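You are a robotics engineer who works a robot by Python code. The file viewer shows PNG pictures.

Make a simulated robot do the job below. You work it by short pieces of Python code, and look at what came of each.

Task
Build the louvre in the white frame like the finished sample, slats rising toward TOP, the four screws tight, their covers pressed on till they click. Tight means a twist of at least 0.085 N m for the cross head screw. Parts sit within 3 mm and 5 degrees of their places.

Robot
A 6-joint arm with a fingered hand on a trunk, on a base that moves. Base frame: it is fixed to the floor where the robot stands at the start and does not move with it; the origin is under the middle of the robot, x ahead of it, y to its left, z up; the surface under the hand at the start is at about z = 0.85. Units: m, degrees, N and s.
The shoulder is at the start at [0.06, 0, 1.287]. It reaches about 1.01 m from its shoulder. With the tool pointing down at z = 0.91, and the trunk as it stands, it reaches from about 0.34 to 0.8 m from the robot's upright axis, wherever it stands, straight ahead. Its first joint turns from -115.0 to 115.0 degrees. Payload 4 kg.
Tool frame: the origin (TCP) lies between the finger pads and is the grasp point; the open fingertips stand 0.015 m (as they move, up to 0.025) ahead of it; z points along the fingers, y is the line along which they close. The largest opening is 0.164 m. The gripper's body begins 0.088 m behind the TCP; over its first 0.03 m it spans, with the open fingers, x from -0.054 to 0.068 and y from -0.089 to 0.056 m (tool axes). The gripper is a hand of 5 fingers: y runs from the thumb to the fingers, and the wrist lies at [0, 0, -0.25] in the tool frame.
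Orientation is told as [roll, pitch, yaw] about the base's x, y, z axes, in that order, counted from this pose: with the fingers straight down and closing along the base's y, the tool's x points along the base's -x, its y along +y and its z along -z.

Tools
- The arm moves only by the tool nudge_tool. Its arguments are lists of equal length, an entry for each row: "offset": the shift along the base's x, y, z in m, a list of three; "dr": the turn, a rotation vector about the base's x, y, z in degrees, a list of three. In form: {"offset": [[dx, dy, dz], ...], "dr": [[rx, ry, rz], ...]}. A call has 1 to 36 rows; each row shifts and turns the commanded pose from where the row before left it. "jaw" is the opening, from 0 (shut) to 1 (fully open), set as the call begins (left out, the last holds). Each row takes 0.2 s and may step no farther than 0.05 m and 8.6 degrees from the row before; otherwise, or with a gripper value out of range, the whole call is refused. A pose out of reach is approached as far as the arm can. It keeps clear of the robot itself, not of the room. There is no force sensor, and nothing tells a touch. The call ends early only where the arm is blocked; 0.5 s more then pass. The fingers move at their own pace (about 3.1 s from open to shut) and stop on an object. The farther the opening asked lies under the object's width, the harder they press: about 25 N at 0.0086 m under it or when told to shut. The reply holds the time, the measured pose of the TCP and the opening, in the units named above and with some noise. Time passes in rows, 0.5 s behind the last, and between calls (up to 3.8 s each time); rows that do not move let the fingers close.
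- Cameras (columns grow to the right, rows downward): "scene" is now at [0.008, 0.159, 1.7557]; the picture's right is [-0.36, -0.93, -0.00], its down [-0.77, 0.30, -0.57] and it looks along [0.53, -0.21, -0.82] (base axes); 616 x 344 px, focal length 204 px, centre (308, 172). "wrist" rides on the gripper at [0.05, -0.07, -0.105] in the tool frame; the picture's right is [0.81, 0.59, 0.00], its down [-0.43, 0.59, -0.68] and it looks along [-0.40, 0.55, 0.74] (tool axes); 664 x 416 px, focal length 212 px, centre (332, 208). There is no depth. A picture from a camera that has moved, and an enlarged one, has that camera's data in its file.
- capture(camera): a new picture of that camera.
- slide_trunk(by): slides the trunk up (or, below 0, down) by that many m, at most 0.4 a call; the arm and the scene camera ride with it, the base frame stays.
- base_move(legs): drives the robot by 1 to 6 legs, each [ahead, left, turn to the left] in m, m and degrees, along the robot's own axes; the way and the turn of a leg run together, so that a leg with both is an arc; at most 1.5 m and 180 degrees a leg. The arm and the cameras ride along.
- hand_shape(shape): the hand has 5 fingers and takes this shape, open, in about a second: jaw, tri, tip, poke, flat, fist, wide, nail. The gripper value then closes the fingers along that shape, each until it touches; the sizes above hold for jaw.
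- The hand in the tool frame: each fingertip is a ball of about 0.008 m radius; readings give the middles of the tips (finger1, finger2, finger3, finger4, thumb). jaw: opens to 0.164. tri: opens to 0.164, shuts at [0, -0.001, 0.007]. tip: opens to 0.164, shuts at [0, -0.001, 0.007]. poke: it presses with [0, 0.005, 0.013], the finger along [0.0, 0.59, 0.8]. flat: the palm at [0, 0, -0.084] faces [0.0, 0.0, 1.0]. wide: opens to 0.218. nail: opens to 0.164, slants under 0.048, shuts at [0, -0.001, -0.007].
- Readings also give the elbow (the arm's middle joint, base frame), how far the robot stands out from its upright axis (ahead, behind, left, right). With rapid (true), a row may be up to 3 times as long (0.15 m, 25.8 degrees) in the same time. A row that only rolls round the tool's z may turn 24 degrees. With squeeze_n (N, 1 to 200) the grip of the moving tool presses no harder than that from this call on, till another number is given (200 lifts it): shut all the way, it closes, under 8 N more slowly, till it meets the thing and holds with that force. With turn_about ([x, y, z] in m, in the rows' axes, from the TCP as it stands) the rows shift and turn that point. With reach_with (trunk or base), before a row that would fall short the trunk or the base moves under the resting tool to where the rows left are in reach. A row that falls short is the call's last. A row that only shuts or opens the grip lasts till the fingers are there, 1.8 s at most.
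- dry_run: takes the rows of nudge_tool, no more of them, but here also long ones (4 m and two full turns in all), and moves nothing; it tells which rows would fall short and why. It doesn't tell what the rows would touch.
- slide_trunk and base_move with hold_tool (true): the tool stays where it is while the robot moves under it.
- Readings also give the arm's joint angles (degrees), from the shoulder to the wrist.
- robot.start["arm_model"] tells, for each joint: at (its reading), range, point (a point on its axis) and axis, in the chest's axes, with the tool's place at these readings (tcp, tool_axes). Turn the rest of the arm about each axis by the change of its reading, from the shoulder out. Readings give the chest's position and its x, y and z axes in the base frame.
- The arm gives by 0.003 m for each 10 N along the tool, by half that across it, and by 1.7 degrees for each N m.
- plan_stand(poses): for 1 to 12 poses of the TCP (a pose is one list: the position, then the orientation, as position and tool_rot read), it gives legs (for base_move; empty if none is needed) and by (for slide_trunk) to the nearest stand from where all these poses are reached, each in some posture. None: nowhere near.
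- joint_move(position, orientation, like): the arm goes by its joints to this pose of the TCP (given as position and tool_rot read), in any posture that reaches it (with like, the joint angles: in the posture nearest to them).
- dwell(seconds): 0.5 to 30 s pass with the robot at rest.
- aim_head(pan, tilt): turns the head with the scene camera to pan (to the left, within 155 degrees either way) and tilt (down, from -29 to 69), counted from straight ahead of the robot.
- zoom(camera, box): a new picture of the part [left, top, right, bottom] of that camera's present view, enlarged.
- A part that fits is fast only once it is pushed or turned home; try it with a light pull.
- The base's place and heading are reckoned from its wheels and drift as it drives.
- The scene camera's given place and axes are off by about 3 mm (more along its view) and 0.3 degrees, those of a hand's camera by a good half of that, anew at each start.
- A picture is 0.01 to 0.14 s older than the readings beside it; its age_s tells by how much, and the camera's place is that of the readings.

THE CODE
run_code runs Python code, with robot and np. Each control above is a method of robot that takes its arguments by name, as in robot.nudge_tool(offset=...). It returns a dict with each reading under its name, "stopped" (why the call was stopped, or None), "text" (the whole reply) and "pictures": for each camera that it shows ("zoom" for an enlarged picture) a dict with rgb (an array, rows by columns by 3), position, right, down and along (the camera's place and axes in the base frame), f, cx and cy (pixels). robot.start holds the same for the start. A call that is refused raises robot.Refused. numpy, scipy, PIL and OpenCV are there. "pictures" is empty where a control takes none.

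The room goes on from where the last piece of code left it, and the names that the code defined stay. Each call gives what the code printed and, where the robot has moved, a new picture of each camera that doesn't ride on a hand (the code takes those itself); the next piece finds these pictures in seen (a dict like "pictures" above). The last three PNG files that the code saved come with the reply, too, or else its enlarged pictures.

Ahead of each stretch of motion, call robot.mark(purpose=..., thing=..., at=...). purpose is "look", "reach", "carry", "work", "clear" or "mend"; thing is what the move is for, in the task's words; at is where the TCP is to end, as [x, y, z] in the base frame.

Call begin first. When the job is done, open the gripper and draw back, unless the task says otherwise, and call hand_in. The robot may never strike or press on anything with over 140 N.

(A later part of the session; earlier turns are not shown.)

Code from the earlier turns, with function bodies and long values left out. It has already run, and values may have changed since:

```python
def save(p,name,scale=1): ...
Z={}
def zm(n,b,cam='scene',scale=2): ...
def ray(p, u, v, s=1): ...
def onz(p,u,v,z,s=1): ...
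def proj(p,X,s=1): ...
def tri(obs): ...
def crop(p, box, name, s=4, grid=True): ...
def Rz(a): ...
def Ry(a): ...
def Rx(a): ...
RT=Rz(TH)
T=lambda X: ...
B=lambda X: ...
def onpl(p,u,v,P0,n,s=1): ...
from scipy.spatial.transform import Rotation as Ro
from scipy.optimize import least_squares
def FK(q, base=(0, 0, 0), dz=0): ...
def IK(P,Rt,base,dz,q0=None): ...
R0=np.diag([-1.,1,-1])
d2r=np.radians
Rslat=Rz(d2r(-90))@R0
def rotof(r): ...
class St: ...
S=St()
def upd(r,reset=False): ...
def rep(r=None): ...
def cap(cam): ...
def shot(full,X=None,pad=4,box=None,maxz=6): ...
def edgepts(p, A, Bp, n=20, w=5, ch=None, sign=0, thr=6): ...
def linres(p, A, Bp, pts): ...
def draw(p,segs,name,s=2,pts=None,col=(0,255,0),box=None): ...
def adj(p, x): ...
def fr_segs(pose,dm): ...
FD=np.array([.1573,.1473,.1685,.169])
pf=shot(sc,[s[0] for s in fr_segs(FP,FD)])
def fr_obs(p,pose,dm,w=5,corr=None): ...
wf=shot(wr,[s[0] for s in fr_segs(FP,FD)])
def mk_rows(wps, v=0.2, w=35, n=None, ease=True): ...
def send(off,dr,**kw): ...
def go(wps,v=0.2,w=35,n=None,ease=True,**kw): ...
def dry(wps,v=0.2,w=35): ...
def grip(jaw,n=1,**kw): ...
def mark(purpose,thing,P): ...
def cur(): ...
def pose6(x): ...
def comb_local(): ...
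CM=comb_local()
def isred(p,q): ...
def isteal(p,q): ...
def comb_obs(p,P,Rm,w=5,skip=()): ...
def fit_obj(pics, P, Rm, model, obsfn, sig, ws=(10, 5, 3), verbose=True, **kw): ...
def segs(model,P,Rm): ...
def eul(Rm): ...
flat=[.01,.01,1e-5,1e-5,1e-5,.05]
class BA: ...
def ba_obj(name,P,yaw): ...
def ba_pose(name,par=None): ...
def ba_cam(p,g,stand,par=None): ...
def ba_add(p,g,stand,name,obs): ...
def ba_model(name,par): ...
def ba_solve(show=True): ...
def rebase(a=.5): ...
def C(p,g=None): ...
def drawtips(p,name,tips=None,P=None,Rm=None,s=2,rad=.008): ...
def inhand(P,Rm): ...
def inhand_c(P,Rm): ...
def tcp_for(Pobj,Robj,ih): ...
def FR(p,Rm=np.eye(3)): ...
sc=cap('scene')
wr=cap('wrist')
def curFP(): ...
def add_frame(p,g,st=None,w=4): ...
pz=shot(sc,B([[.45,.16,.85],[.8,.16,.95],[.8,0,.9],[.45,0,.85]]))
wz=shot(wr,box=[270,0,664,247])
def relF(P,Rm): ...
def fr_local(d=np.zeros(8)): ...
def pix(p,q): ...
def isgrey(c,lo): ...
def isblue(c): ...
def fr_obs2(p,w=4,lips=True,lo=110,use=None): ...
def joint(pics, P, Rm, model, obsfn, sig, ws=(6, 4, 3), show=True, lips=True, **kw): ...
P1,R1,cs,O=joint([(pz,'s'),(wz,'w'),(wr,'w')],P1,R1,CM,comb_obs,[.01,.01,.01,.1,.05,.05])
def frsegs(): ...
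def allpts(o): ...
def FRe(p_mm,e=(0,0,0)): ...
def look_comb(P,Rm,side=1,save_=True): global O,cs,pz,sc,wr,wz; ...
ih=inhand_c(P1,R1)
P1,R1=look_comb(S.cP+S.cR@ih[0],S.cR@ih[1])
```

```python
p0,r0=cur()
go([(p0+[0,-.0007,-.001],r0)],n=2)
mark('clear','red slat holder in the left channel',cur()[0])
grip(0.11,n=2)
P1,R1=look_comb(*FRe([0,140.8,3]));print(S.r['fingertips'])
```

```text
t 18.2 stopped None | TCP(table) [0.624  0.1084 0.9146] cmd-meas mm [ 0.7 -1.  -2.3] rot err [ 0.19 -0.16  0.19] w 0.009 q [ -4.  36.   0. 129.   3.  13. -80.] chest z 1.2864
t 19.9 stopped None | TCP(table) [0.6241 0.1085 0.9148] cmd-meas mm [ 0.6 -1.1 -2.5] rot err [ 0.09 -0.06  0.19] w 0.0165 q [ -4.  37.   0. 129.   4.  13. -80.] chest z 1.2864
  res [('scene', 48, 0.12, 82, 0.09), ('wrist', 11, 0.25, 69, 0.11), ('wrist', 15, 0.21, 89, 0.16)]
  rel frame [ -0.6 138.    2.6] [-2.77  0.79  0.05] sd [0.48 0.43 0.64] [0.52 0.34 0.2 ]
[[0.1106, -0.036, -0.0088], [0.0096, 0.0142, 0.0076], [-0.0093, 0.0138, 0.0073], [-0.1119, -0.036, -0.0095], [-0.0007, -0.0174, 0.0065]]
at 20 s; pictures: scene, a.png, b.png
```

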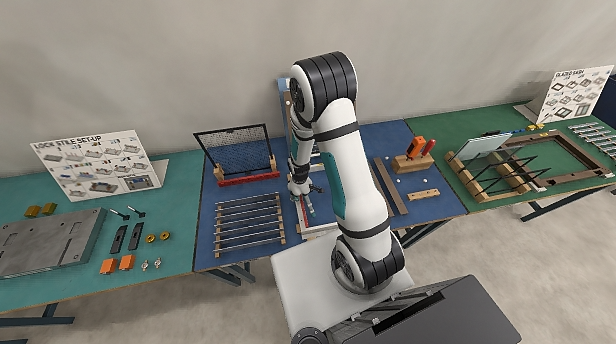

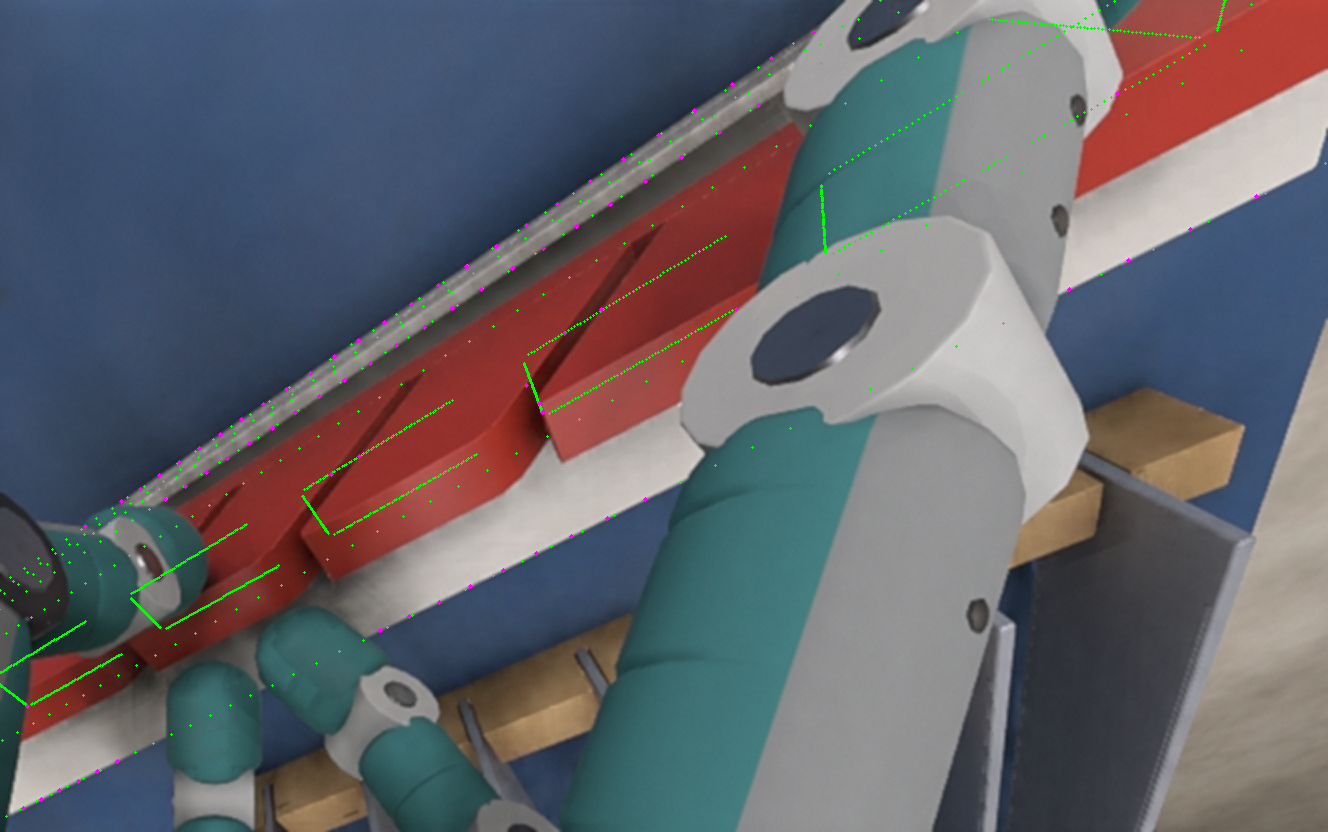

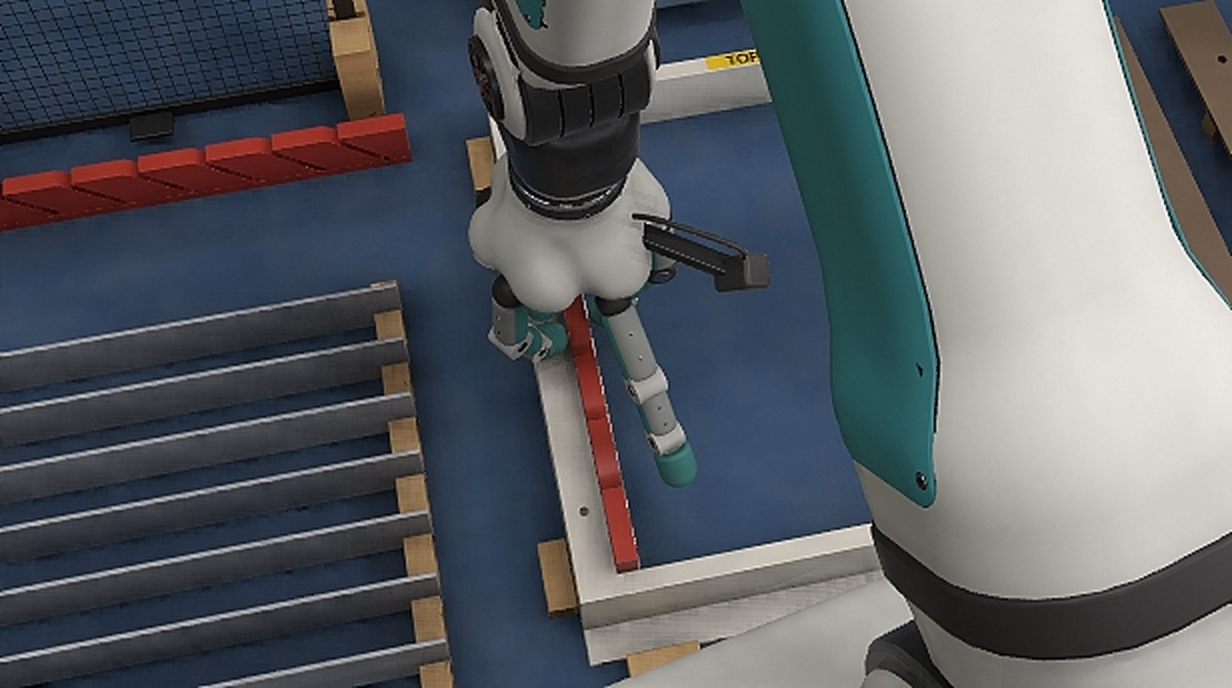

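```python
P1,R1=look_comb(*FRe([0,140.8,3]))
```

```text
res [('scene', 50, 0.12, 83, 0.1), ('wrist', 10, 0.39, 69, 0.11), ('wrist', 14, 0.33, 90, 0.16)]
  rel frame [ -0.7 138.2   2.5] [-2.71  0.85  0.1 ] sd [0.54 0.44 0.79] [0.53 0.43 0.22]
at 20 s; pictures: a.png, b.png
```

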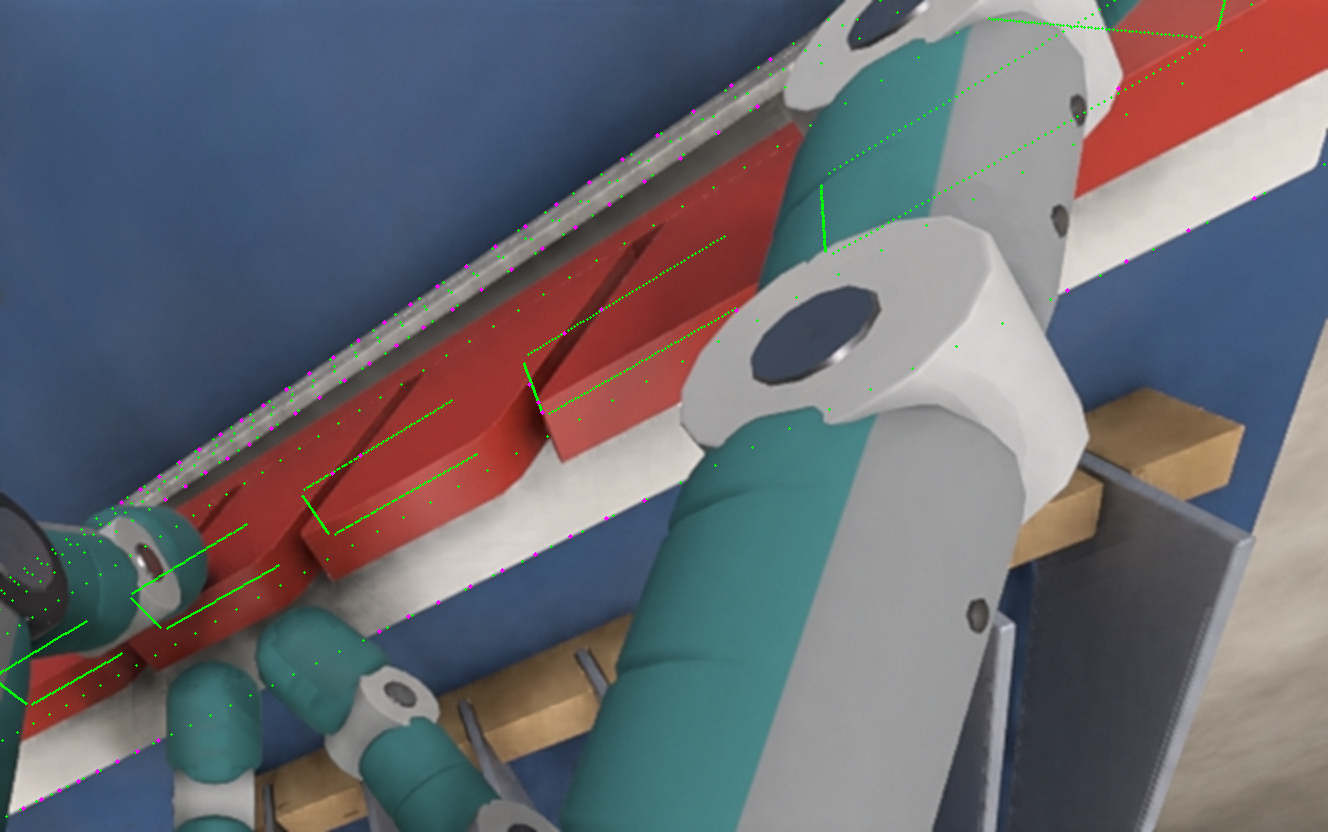

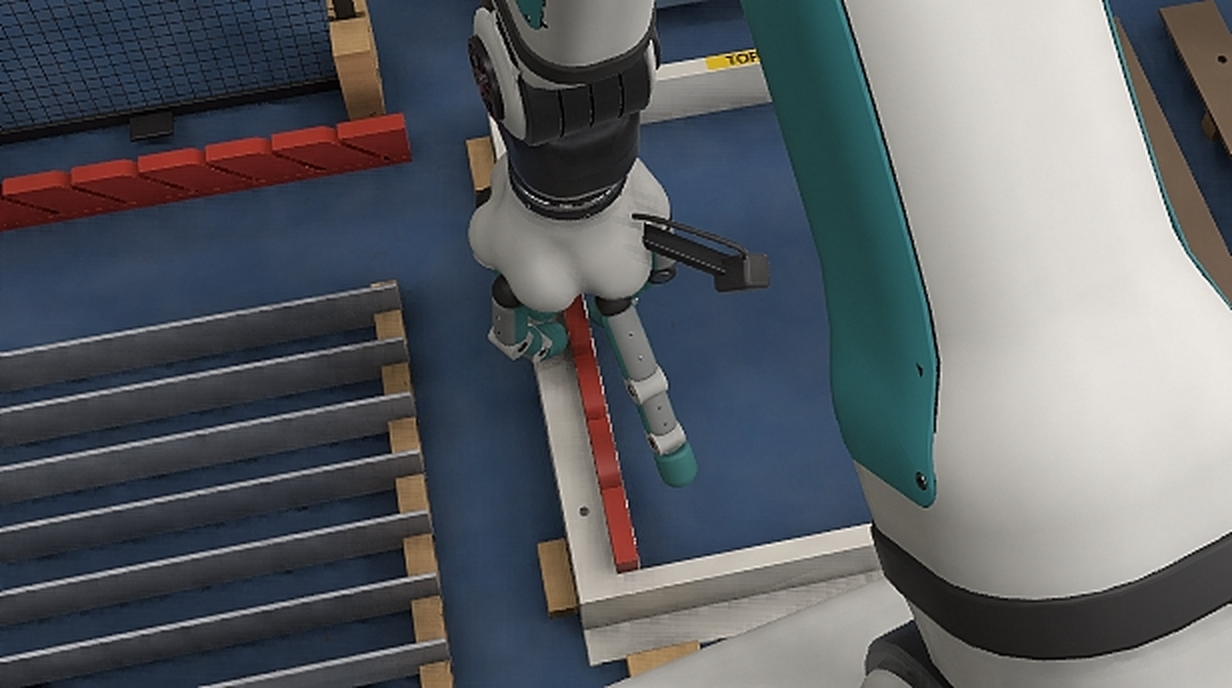

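```python
P1,R1,cs,O=joint([(pz,'s'),(wz,'w'),(wr,'w')],*FRe([0,141,18]),CM,comb_obs,[.005,.005,.005,.05,.05,.03],ws=(12,8,5,3))
draw(cs[1],segs(CM,P1,R1)+frsegs(),'a.png',pts=allpts(O[1]));draw(cs[2],segs(CM,P1,R1)+frsegs(),'b.png',pts=allpts(O[2]))
print(robot.dry_run(offset=[[0,0,0.001]],dr=[[0,0,0]]))
```

```text
res [('scene', 62, 0.23, 83, 0.11), ('wrist', 69, 0.27, 72, 0.11), ('wrist', 64, 0.1, 93, 0.19)]
  rel frame [ -0.  140.8  14.3] [-0.31  1.76 -0.16] sd [0.38 0.22 0.33] [0.23 0.26 0.16]
{'stopped': None, 'text': 'every row is in reach\nfingertips at the last pose, as now bent (base frame): [[0.518, -0.014, 0.921], [0.626, 0.02, 0.907], [0.646, 0.017, 0.908], [0.738, -0.048, 0.924], [0.631, -0.012, 0.907]]', 'every row is in reach': '', 'fingertips at the last pose, as now bent (base frame)': [[0.518, -0.014, 0.921], [0.626, 0.02, 0.907], [0.646, 0.017, 0.908], [0.738, -0.048, 0.924], [0.631, -0.012, 0.907]], 'pictures': {}}
at 20 s; pictures: scene, a.png, b.png
```

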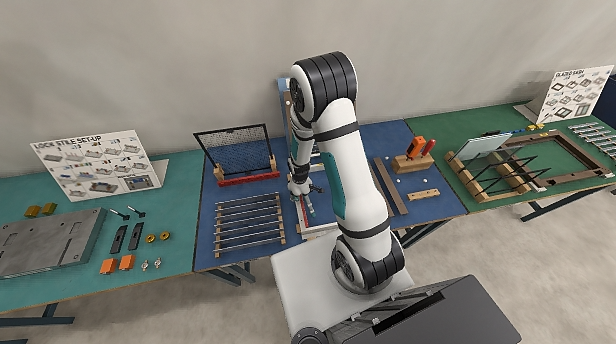

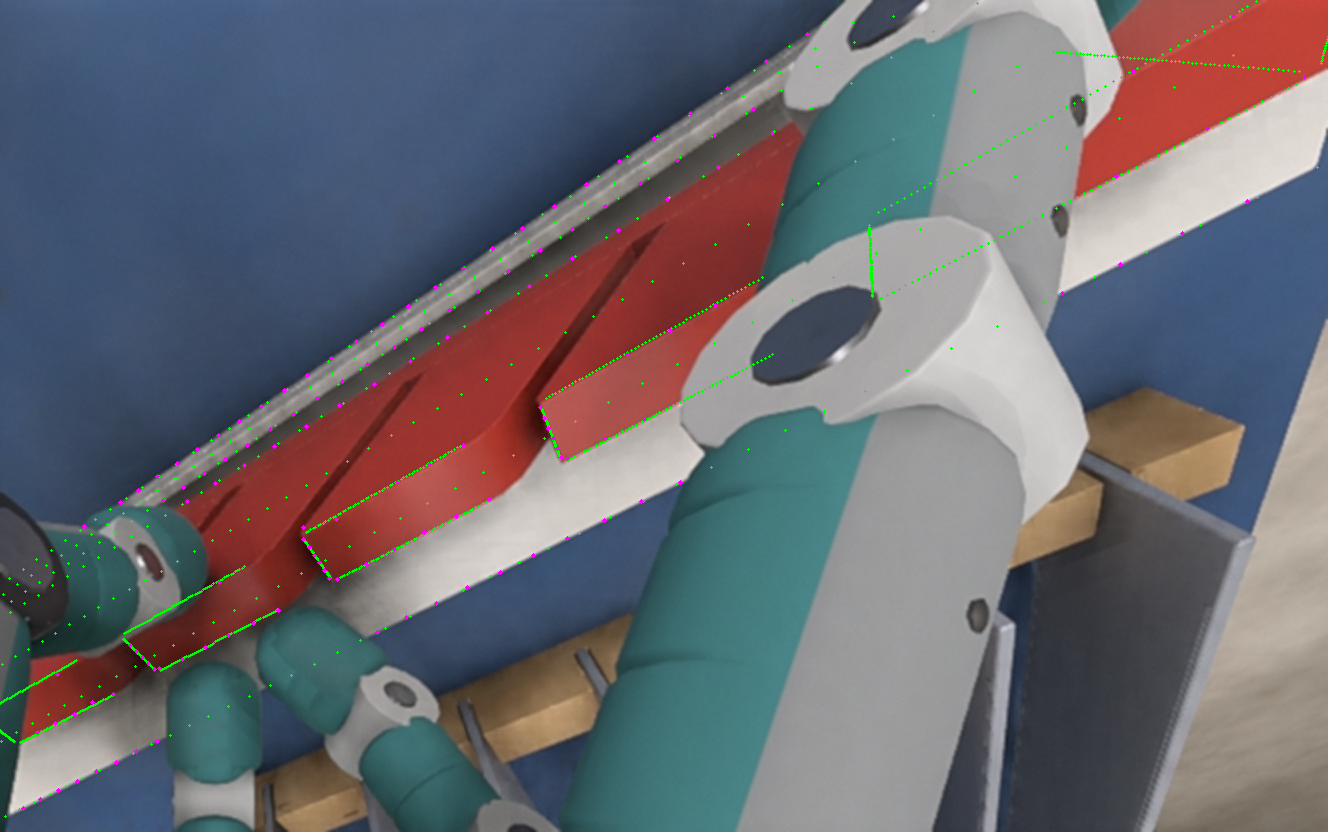

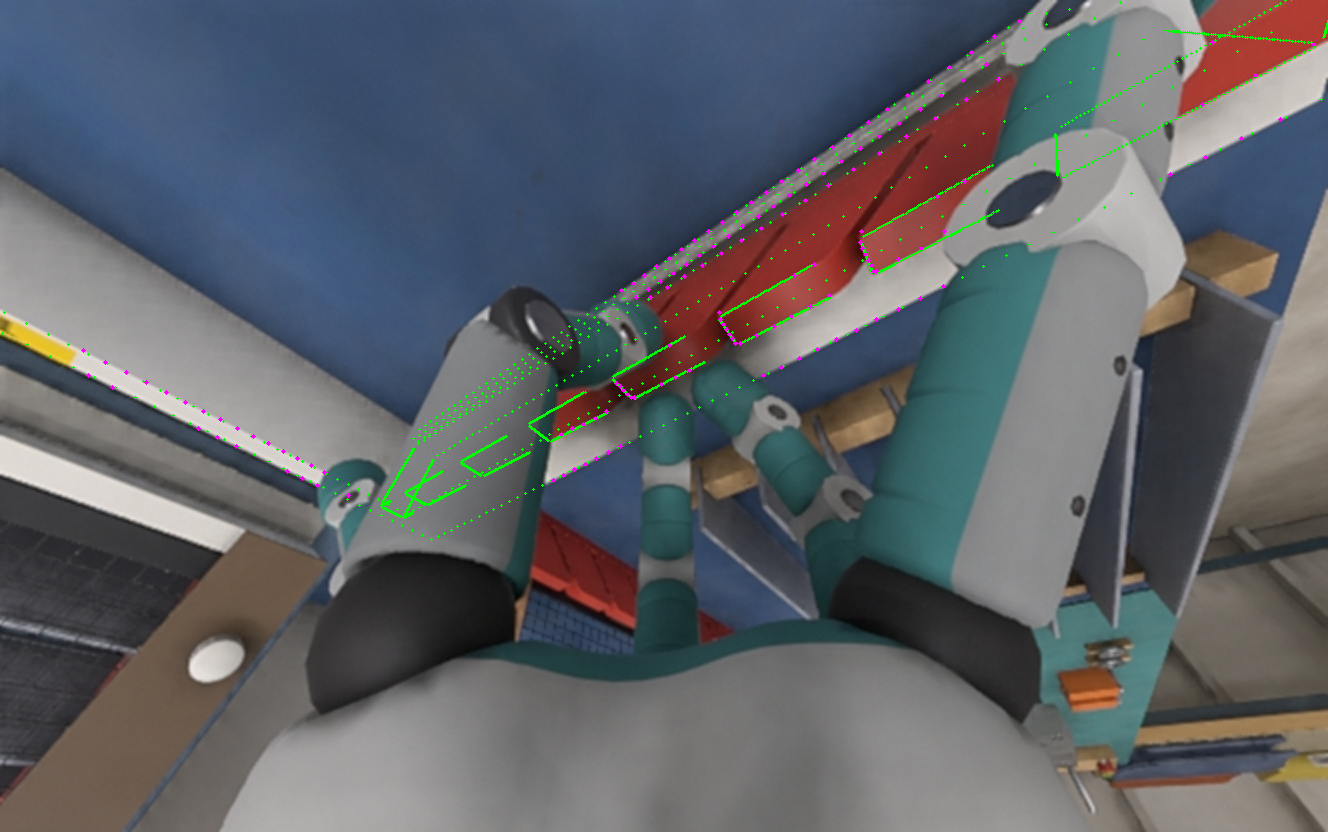

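```python
r=robot.dwell(seconds=0.5);upd(r);rep()
sc=cap('scene');wr=cap('wrist')
pz=shot(sc,[FR(x)[0] for x in([-.18,.19,0],[.18,.19,.1],[.18,.05,.05],[-.18,.05,0])]);wz=shot(wr,box=[270,0,664,247])
P1,R1,cs,O=joint([(pz,'s'),(wz,'w'),(wr,'w')],P1,R1,CM,comb_obs,[.005,.005,.01,.05,.05,.03],ws=(12,8,5,3))
draw(cs[1],segs(CM,P1,R1)+frsegs(),'a.png',pts=allpts(O[1]))
```

```text
t 20.4 stopped None | TCP(table) [0.6241 0.1085 0.9148] cmd-meas mm [ 0.6 -1.1 -2.5] rot err [ 0.09 -0.06  0.19] w 0.0165 q [ -4.  37.   0. 129.   4.  13. -80.] chest z 1.2864
  res [('scene', 60, 0.24, 83, 0.12), ('wrist', 68, 0.26, 72, 0.12), ('wrist', 64, 0.15, 88, 0.18)]
  rel frame [ -0.  140.9  14.3] [-0.25  1.81 -0.11] sd [0.39 0.23 0.33] [0.24 0.26 0.16]
at 20 s; pictures: scene, a.png
```

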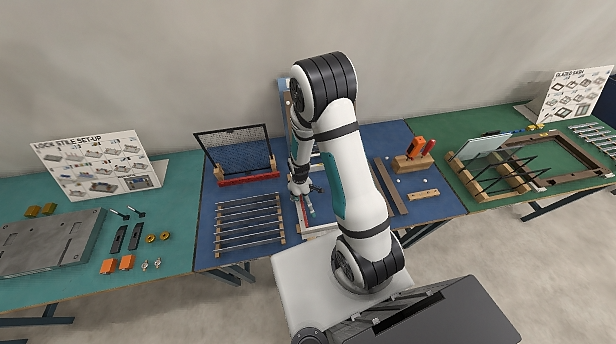

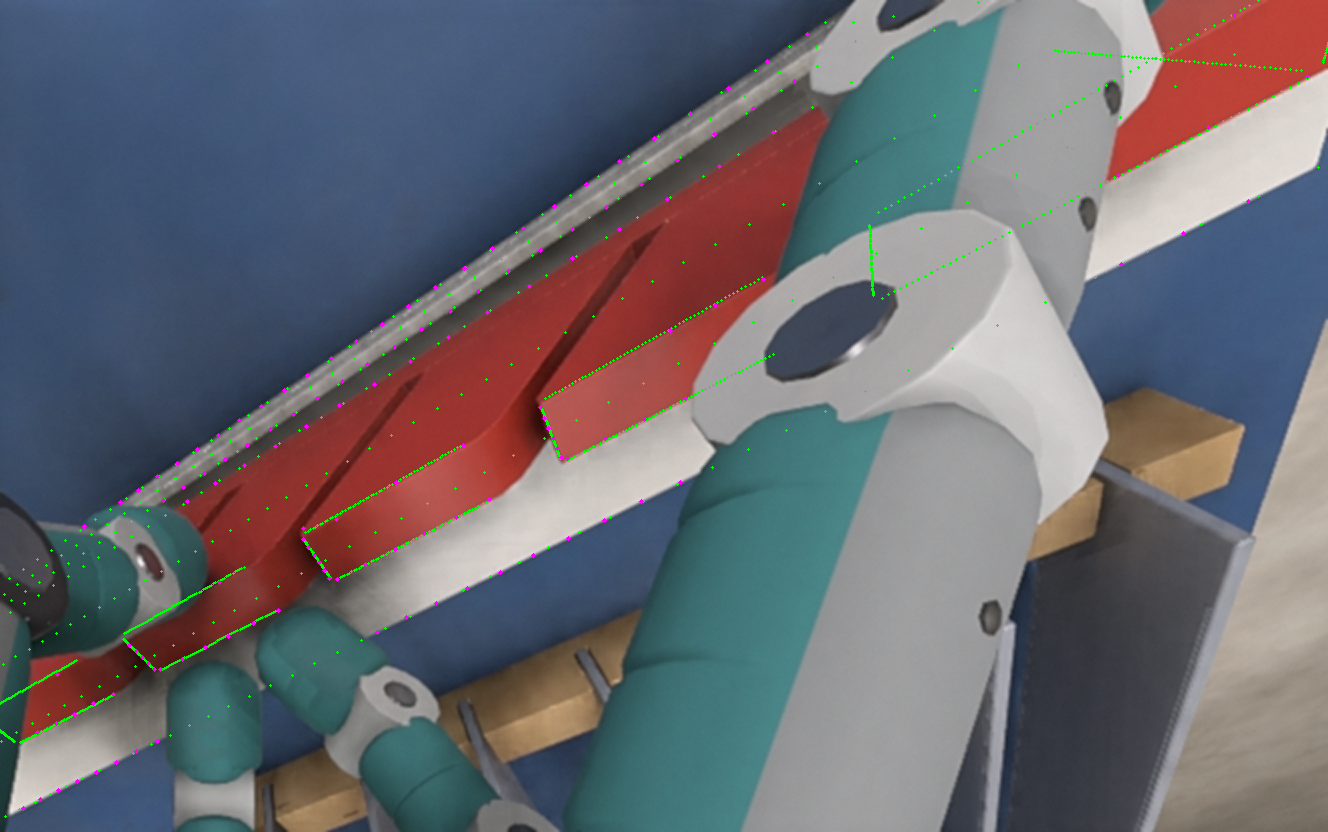

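```python
def FT(p_mm): return T(FRe(p_mm)[0])
Rf=RT.T@ba_pose('frame')[1]
p0,r0=cur();print(relF(S.P,S.R)[0])
mark('mend','red slat holder wedged above its channel',FT([-88,125,55.5]))
go([(p0+[-.004,-.002,.012],r0),(FT([-55,128,80]),Rf@R0),(FT([-88,125,76]),Rf@R0),(FT([-88,125,68]),Rf@R0)],v=.1)
go([(FT([-88,125,55.5]),Rf@R0)],v=.03)
print(relF(S.P,S.R)[0])
P1,R1=look_comb(*FRe([0,140.8,3]))
```

```text
[ -6.4 144.   64.4]
t 22.2 stopped None | TCP(table) [0.5418 0.0904 0.9192] cmd-meas mm [ 0.6 -0.3 -0.8] rot err [ 0.    0.1  -0.31] w 0.0164 q [ -6.  31.   0. 143.   0.   6. -75.] chest z 1.2864
t 23.2 stopped None | TCP(table) [0.5403 0.0913 0.9078] cmd-meas mm [ 2.1 -1.2 -1.9] rot err [ 0.    0.1  -0.21] w 0.0165 q [ -6.  34.   0. 142.   1.   4. -76.] chest z 1.2865
[-90.1 126.2  57.4]
  res [('scene', 48, 0.44, 77, 0.1), ('wrist', 38, 0.22, 55, 0.18), ('wrist', 40, 0.36, 88, 0.24)]
  rel frame [ -0.4 137.9   3.6] [-2.87  0.42  0.06] sd [0.15 0.46 0.34] [0.73 0.19 0.11]
at 23 s; pictures: scene, a.png, b.png
```

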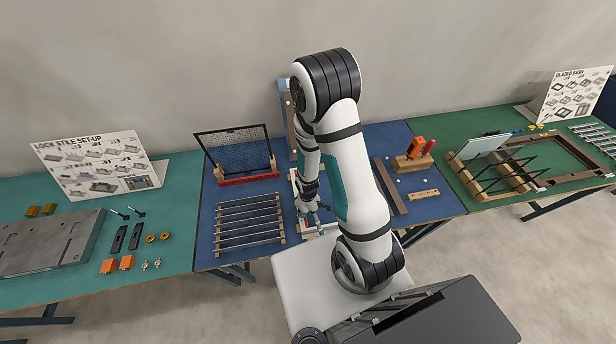

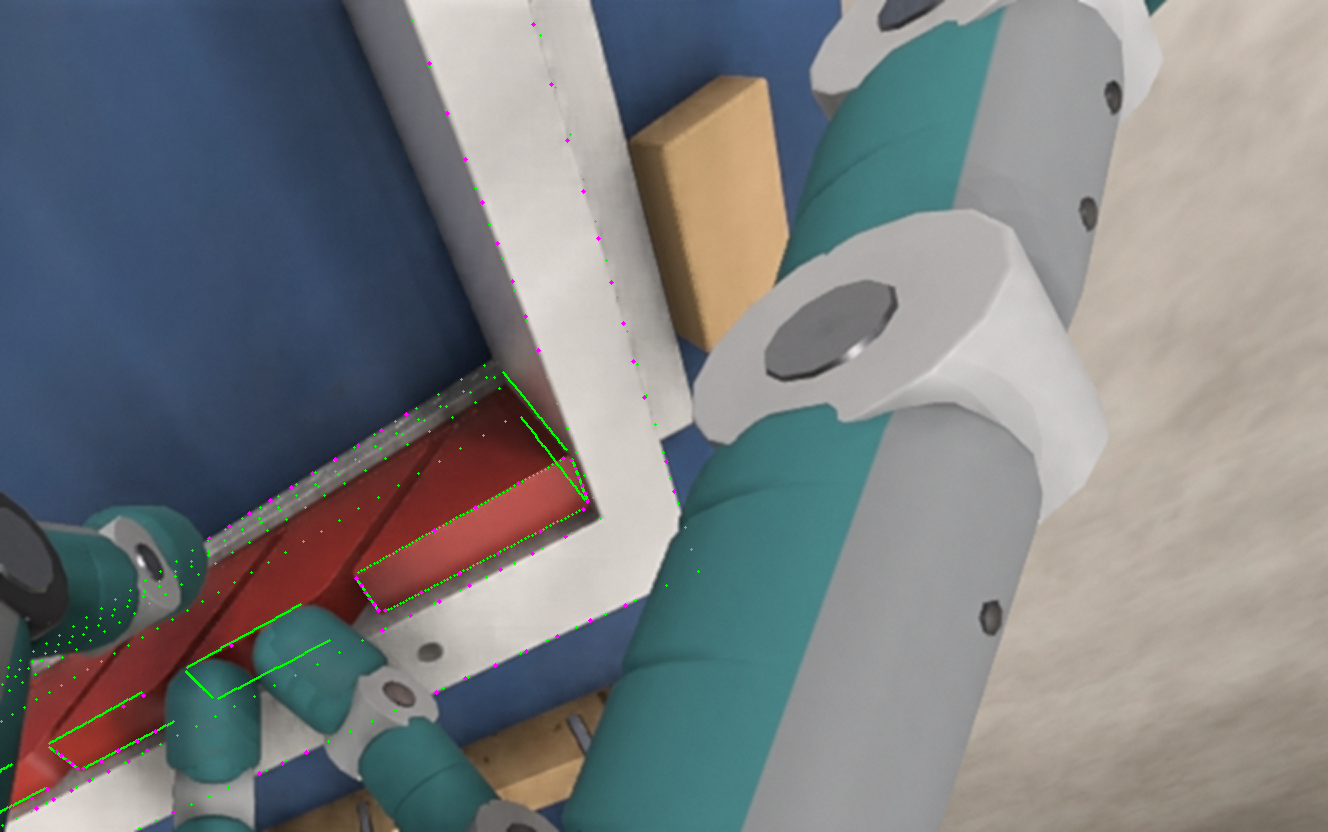

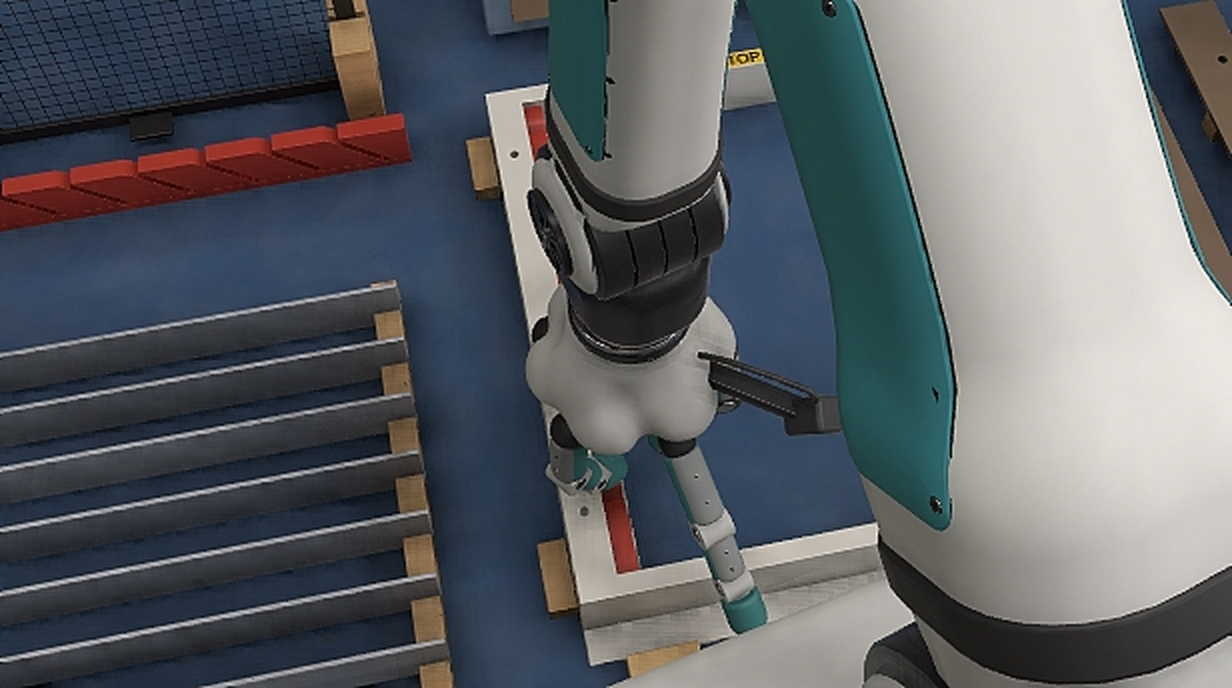

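```python
Rg=Rz(d2r(-.34))@Ry(d2r(-8))@Rslat
Pg=np.array([.7961,.3440,.8902])
mark('reach','red slat holder (far one)',Pg)
p0,r0=cur()
go([(p0+[.004,.004,.03],r0),([.66,.23,.975],Ry(d2r(-4))@Rz(d2r(-55))@R0),([.765,.335,.965],Rg),(Pg+[-.004,0,.04],Rg)],v=.2,jaw=.22)
sc=cap('scene');wr=cap('wrist');save(wr,'a.png',2)
pz=shot(sc,B([[.72,.5,.85],[.8,.16,.89],[.72,.16,.85],[.8,.33,1.2]])); save(pz,'b.png',2)
wz=shot(wr,box=[230,0,560,260])
P,Rm=ba_pose('combF');P1,R1,O=fit_obj([C(wz)],P,Rm,CM,comb_obs,flat,ws=(6,4,3));print(T(P1),eul(R1));ba_add(wz,'W4',None,'combF',O[0][1])
o=fr_obs2(C(wr),lips=False);ba_add(wr,'W4',None,'frame',o);ba_solve()
```

```text
t 27.1 stopped None | TCP(table) [0.7905 0.3464 0.9306] cmd-meas mm [ 1.6 -2.4 -0.4] rot err [-0.1   0.    0.01] w 0.035 q [-24.  54.   0.  85.  -8.  34.  40.] chest z 1.2872
   wrist 91 med|r| 0.09
[0.7949 0.3445 0.8504] [ 0.    0.   89.75]
med res [('S0', 'frame', 281, 0.09), ('S1', 'frame', 284, 0.09), ('W1', 'frame', 263, 0.19), ('W0', 'frame', 222, 0.22), ('S1', 'combN', 201, 0.06), ('S1', 'combF', 201, 0.1), ('S0', 'combN', 201, 0.09), ('S0', 'combF', 201, 0.11), ('W2', 'combN', 109, 0.11), ('W2', 'combF', 120, 0.23), ('W2', 'frame', 110, 0.26), ('S3', 'frame', 92, 0.09), ('W3', 'frame', 56, 0.25), ('S0', 'frame', 34, 0.1), ('S0', 'frame', 47, 0.08), ('S1', 'frame', 162, 0.08), ('W1', 'frame', 99, 0.1), ('W0', 'frame', 97, 0.09), ('W4', 'combF', 91, 0.18), ('W4', 'frame', 133, 0.23)]
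scene [-1.21  0.43  1.86  1.18 -1.04  5.58] +- [1.26 1.23 1.29 1.09 1.09 1.26]
wrist [-2.29  1.19  1.47  0.67  1.58 -1.08] +- [0.67 0.95 1.02 1.02 1.21 1.17]
zt [-0.07] +- [1.3]
fdim [-0.14  0.08  0.68  0.64  0.21  0.27  0.48  0.01] +- [0.15 0.15 0.16 0.16 0.19 0.14 0.23 0.13]
frame [ 2.32  2.57 -6.1 ] +- [0.5  0.52 1.38]
combN [ 3.48  1.4  -6.57] +- [0.64 0.46 1.61]
combF [ 3.02  2.34 -6.43] +- [0.66 0.46 1.62]
frame [ 0.6296 -0.0353  0.8499] [ 0.    0.   -0.35]
combN [0.7339 0.3261 0.8499] [  0.    0.  -89.8]
combF [0.7961 0.3443 0.8499] [ 0.    0.   89.68]
at 27 s; pictures: scene, a.png, b.png
```

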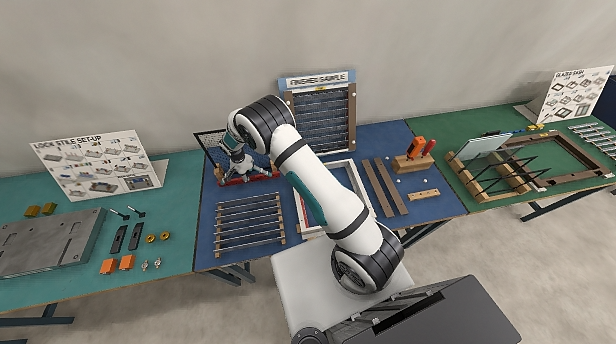

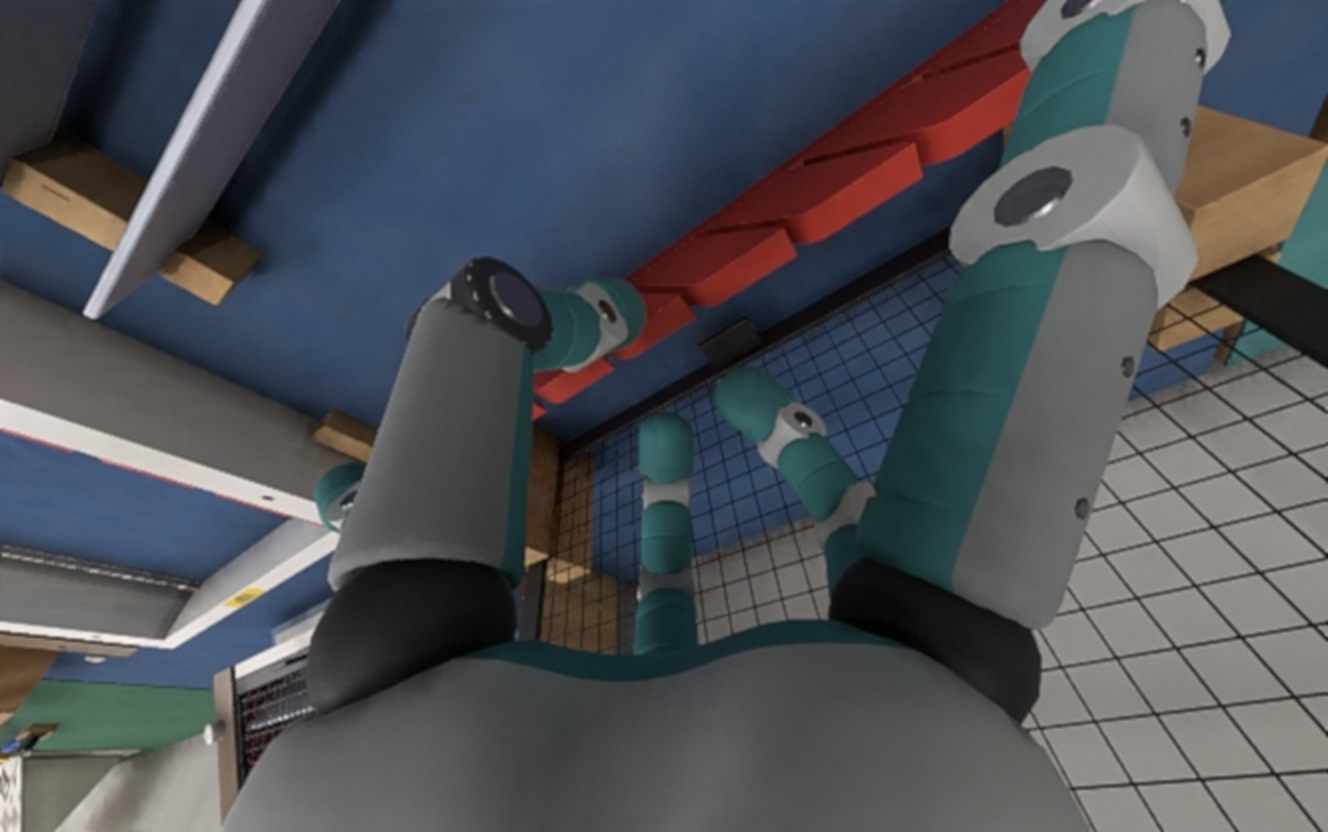

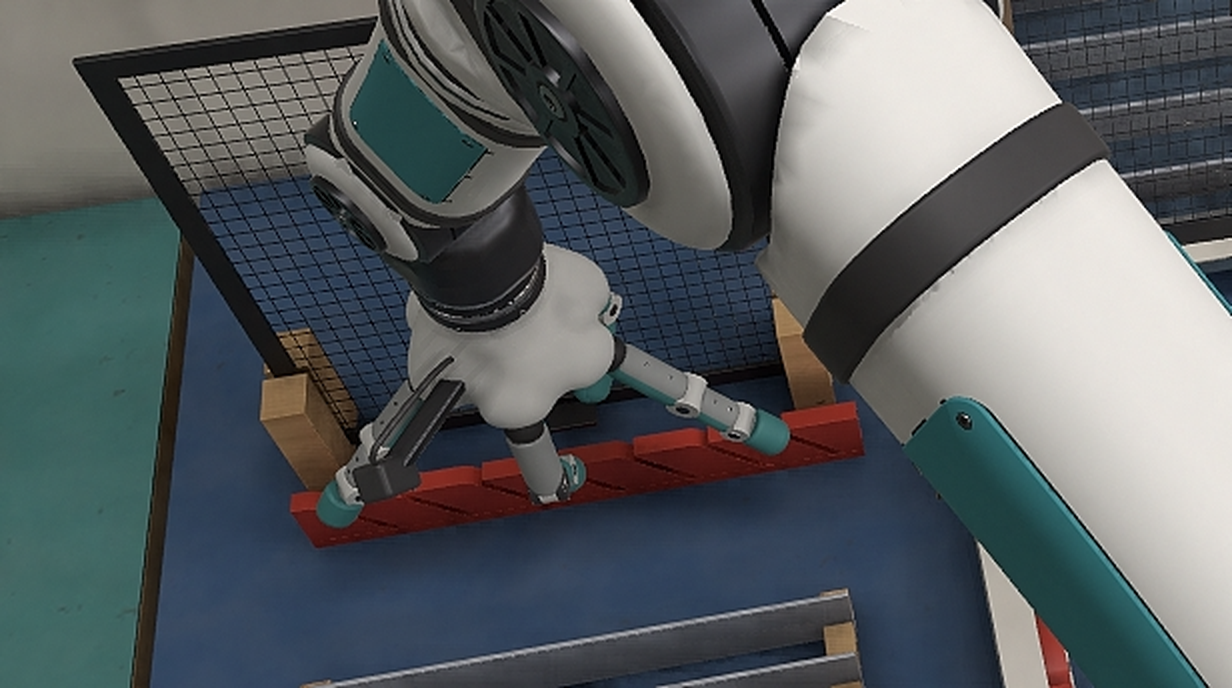

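```python
Pg=np.array([.7965,.3425,.8898])
go([(Pg+[-.001,0,.015],Rg),(Pg,Rg)],v=.08)
r=grip(0,n=2,squeeze_n=15);print(r['fingertips'])
wr=cap('wrist');wz=shot(wr,box=[270,0,664,247])
P,Rm=ba_pose('combF');P1,R1,O=fit_obj([C(wz),C(wr)],P,Rm,CM,comb_obs,[.01,.01,.01,.1,.05,.05],ws=(8,4,3));print(T(P1),eul(R1),inhand(P1,R1)[0])
draw(C(wz),segs(CM,P1,R1),'a.png')
```

```text
t 28.3 stopped None | TCP(table) [0.7939 0.3428 0.8895] cmd-meas mm [ 2.6 -0.3  0.3] rot err [-0.1   0.    0.01] w 0.035 q [-23.  59.   0.  82.  -8.  32.  40.] chest z 1.2871
t 30.0 stopped None | TCP(table) [0.7939 0.3431 0.8893] cmd-meas mm [ 2.6 -0.6  0.5] rot err [-0.1   0.    0.01] w 0.0115 q [-23.  59.   0.  82.  -8.  32.  40.] chest z 1.2871
[[0.1059, -0.0346, -0.0048], [0.0068, 0.0109, 0.0057], [-0.0071, 0.0109, 0.0055], [-0.104, -0.0345, -0.0033], [0.0001, -0.012, 0.0056]]
   wrist 60 med|r| 0.12
   wrist 67 med|r| 0.15
[0.7992 0.3457 0.8505] [-4.63 -0.05 89.39] [ 0.0025 -0.0002  0.0391]
at 30 s; pictures: scene, a.png
```

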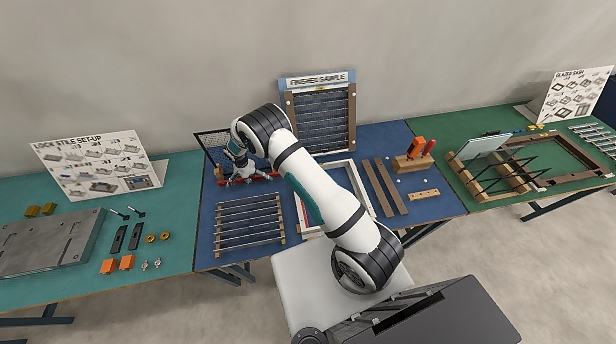

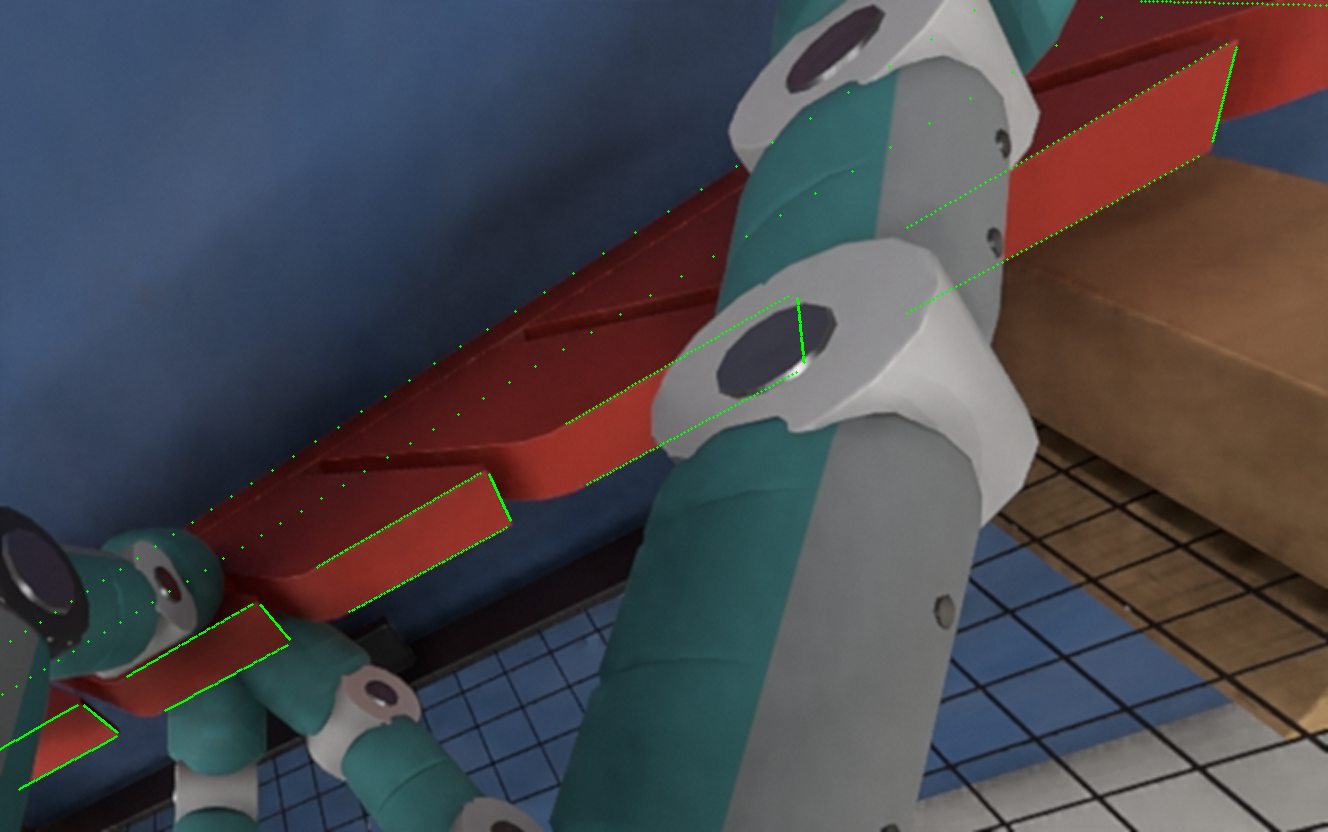

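```python
ih=inhand(P1,R1)
tg=tcp_for(*FRe([0,-137,56],(-1.5,0,0)),ih)
mark('carry','red slat holder into the right channel',tg[0])
p0,r0=cur()
go([(p0+[-.004,0,.025],r0),(p0+[-.045,-.02,.07],r0),([.66,.13,.975],Ry(d2r(-4))@Rz(d2r(-35))@Rslat),([.632,-.08,.968],Rz(d2r(15))@tg[1]),tg],v=.2,w=35)
P1,R1=look_comb(S.P+S.R@ih[0],S.R@ih[1],side=-1)
```

```text
t 34.9 stopped None | TCP(table) [ 0.6259 -0.1664  0.9462] cmd-meas mm [ 0.2 -2.8 -1.2] rot err [ 0.33  0.04 -0.24] w 0.0111 q [ 32.  33.   0. 126. -15.  19.  81.] chest z 1.2877
  res [('scene', 27, 0.94, 221, 0.1), ('wrist', 49, 0.15, 46, 0.11), ('wrist', 51, 0.11, 64, 0.05)]
  rel frame [  -2.2 -132.8   55.3] [-2.46  1.03  0.89] sd [0.45 0.31 0.46] [0.28 0.31 0.22]
at 35 s; pictures: scene, a.png, b.png
```

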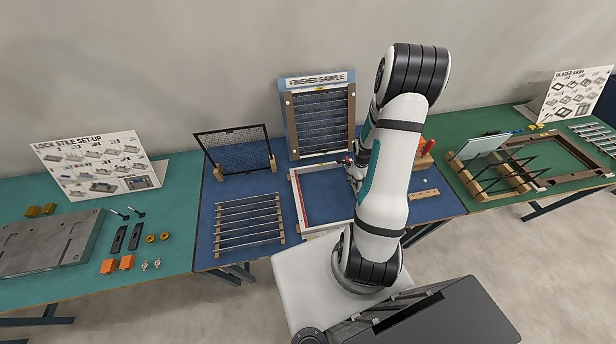

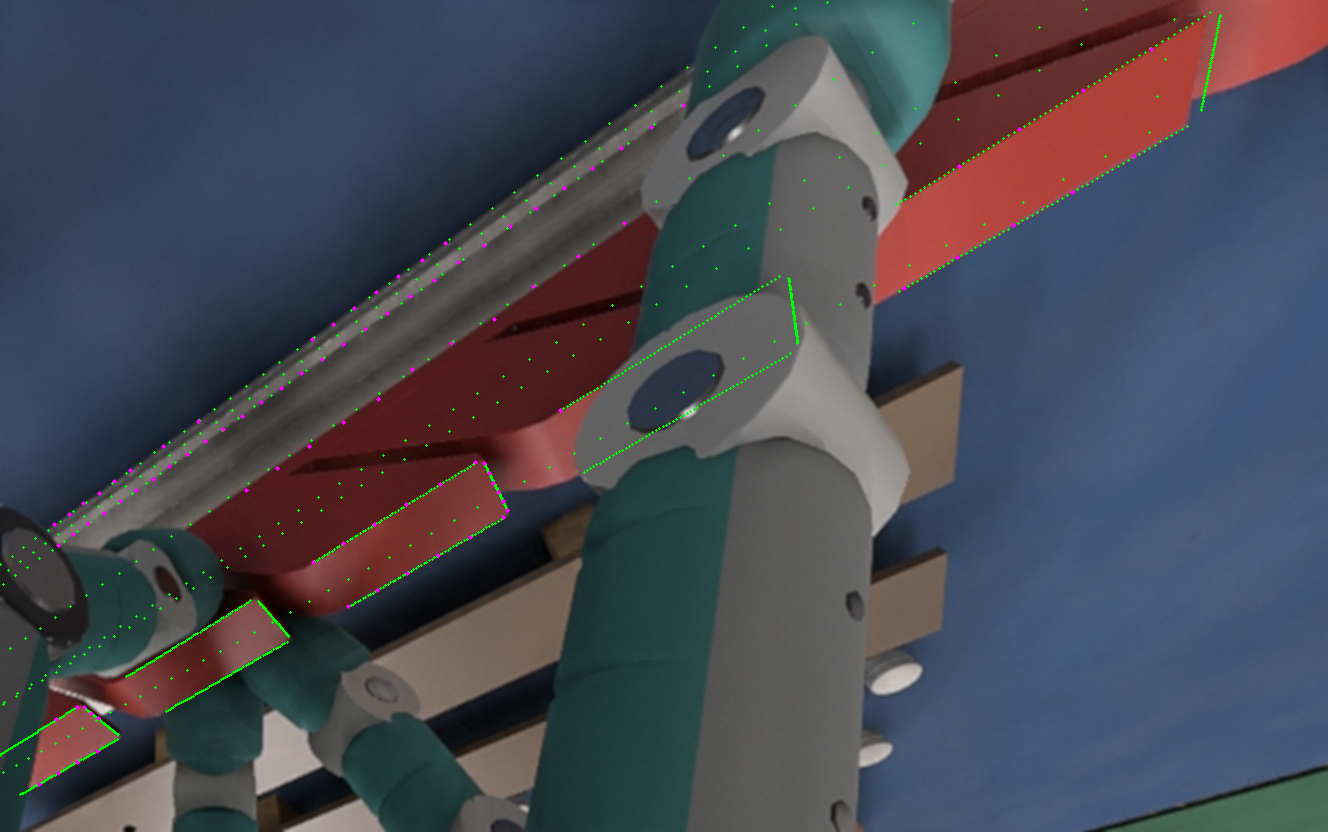

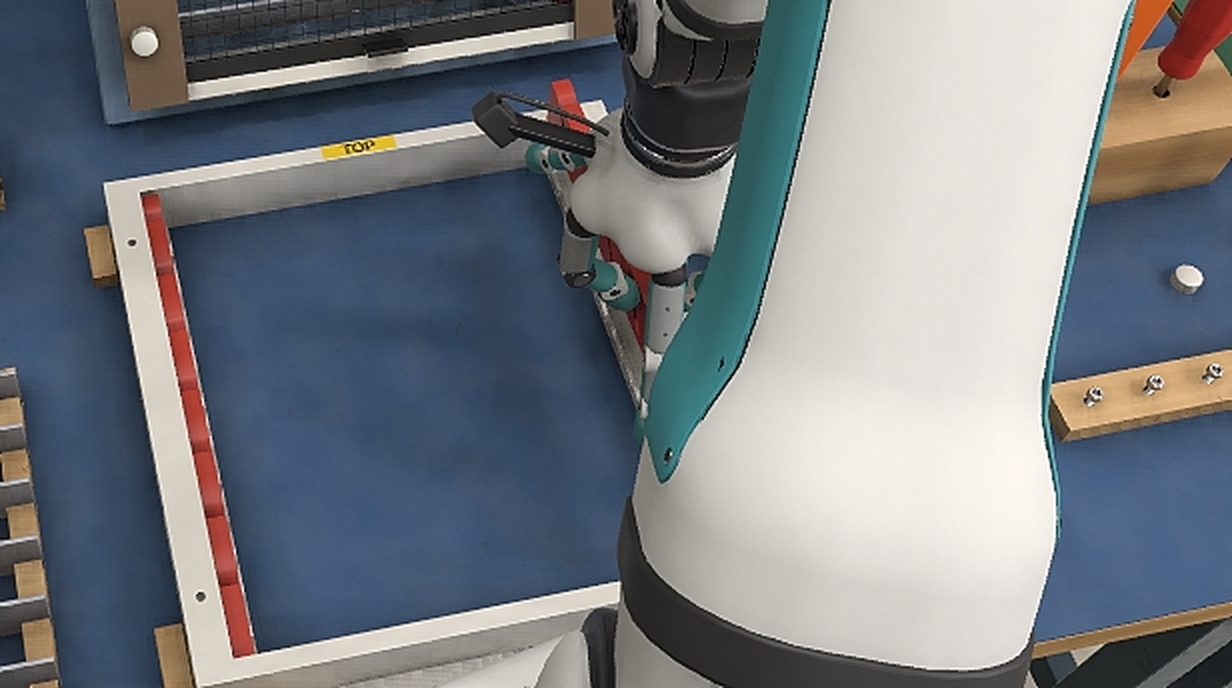

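```python
P1,R1,cs,O=joint([(pz,'s'),(wz,'w'),(wr,'w')],P1,R1,CM,comb_obs,[.005,.005,.01,.05,.05,.03],ws=(14,10,7,5,3))
draw(cs[1],segs(CM,P1,R1)+frsegs(),'a.png',pts=allpts(O[1]))
draw(cs[0],segs(CM,P1,R1),'b.png',pts=allpts(O[0]),s=5,box=(230,20,370,200))
Pl,Rl,_,_=joint([(pz,'s')],*FRe([0,140.8,3]),CM,comb_obs,[.001,.002,.005,.02,.02,.01],ws=(4,3),skip=('bot',))
```

```text
res [('scene', 31, 1.25, 221, 0.09), ('wrist', 57, 0.14, 47, 0.1), ('wrist', 58, 0.19, 63, 0.06)]
  rel frame [  -2.7 -132.9   55. ] [-2.32  1.54  0.51] sd [0.47 0.31 0.49] [0.28 0.17 0.13]
  res [('scene', 97, 0.1, 222, 0.09)]
  rel frame [  0.1 140.    2.4] [-0.12  0.13  0.07] sd [0.93 0.74 1.65] [1.06 0.31 0.13]
at 35 s; pictures: a.png, b.png
```

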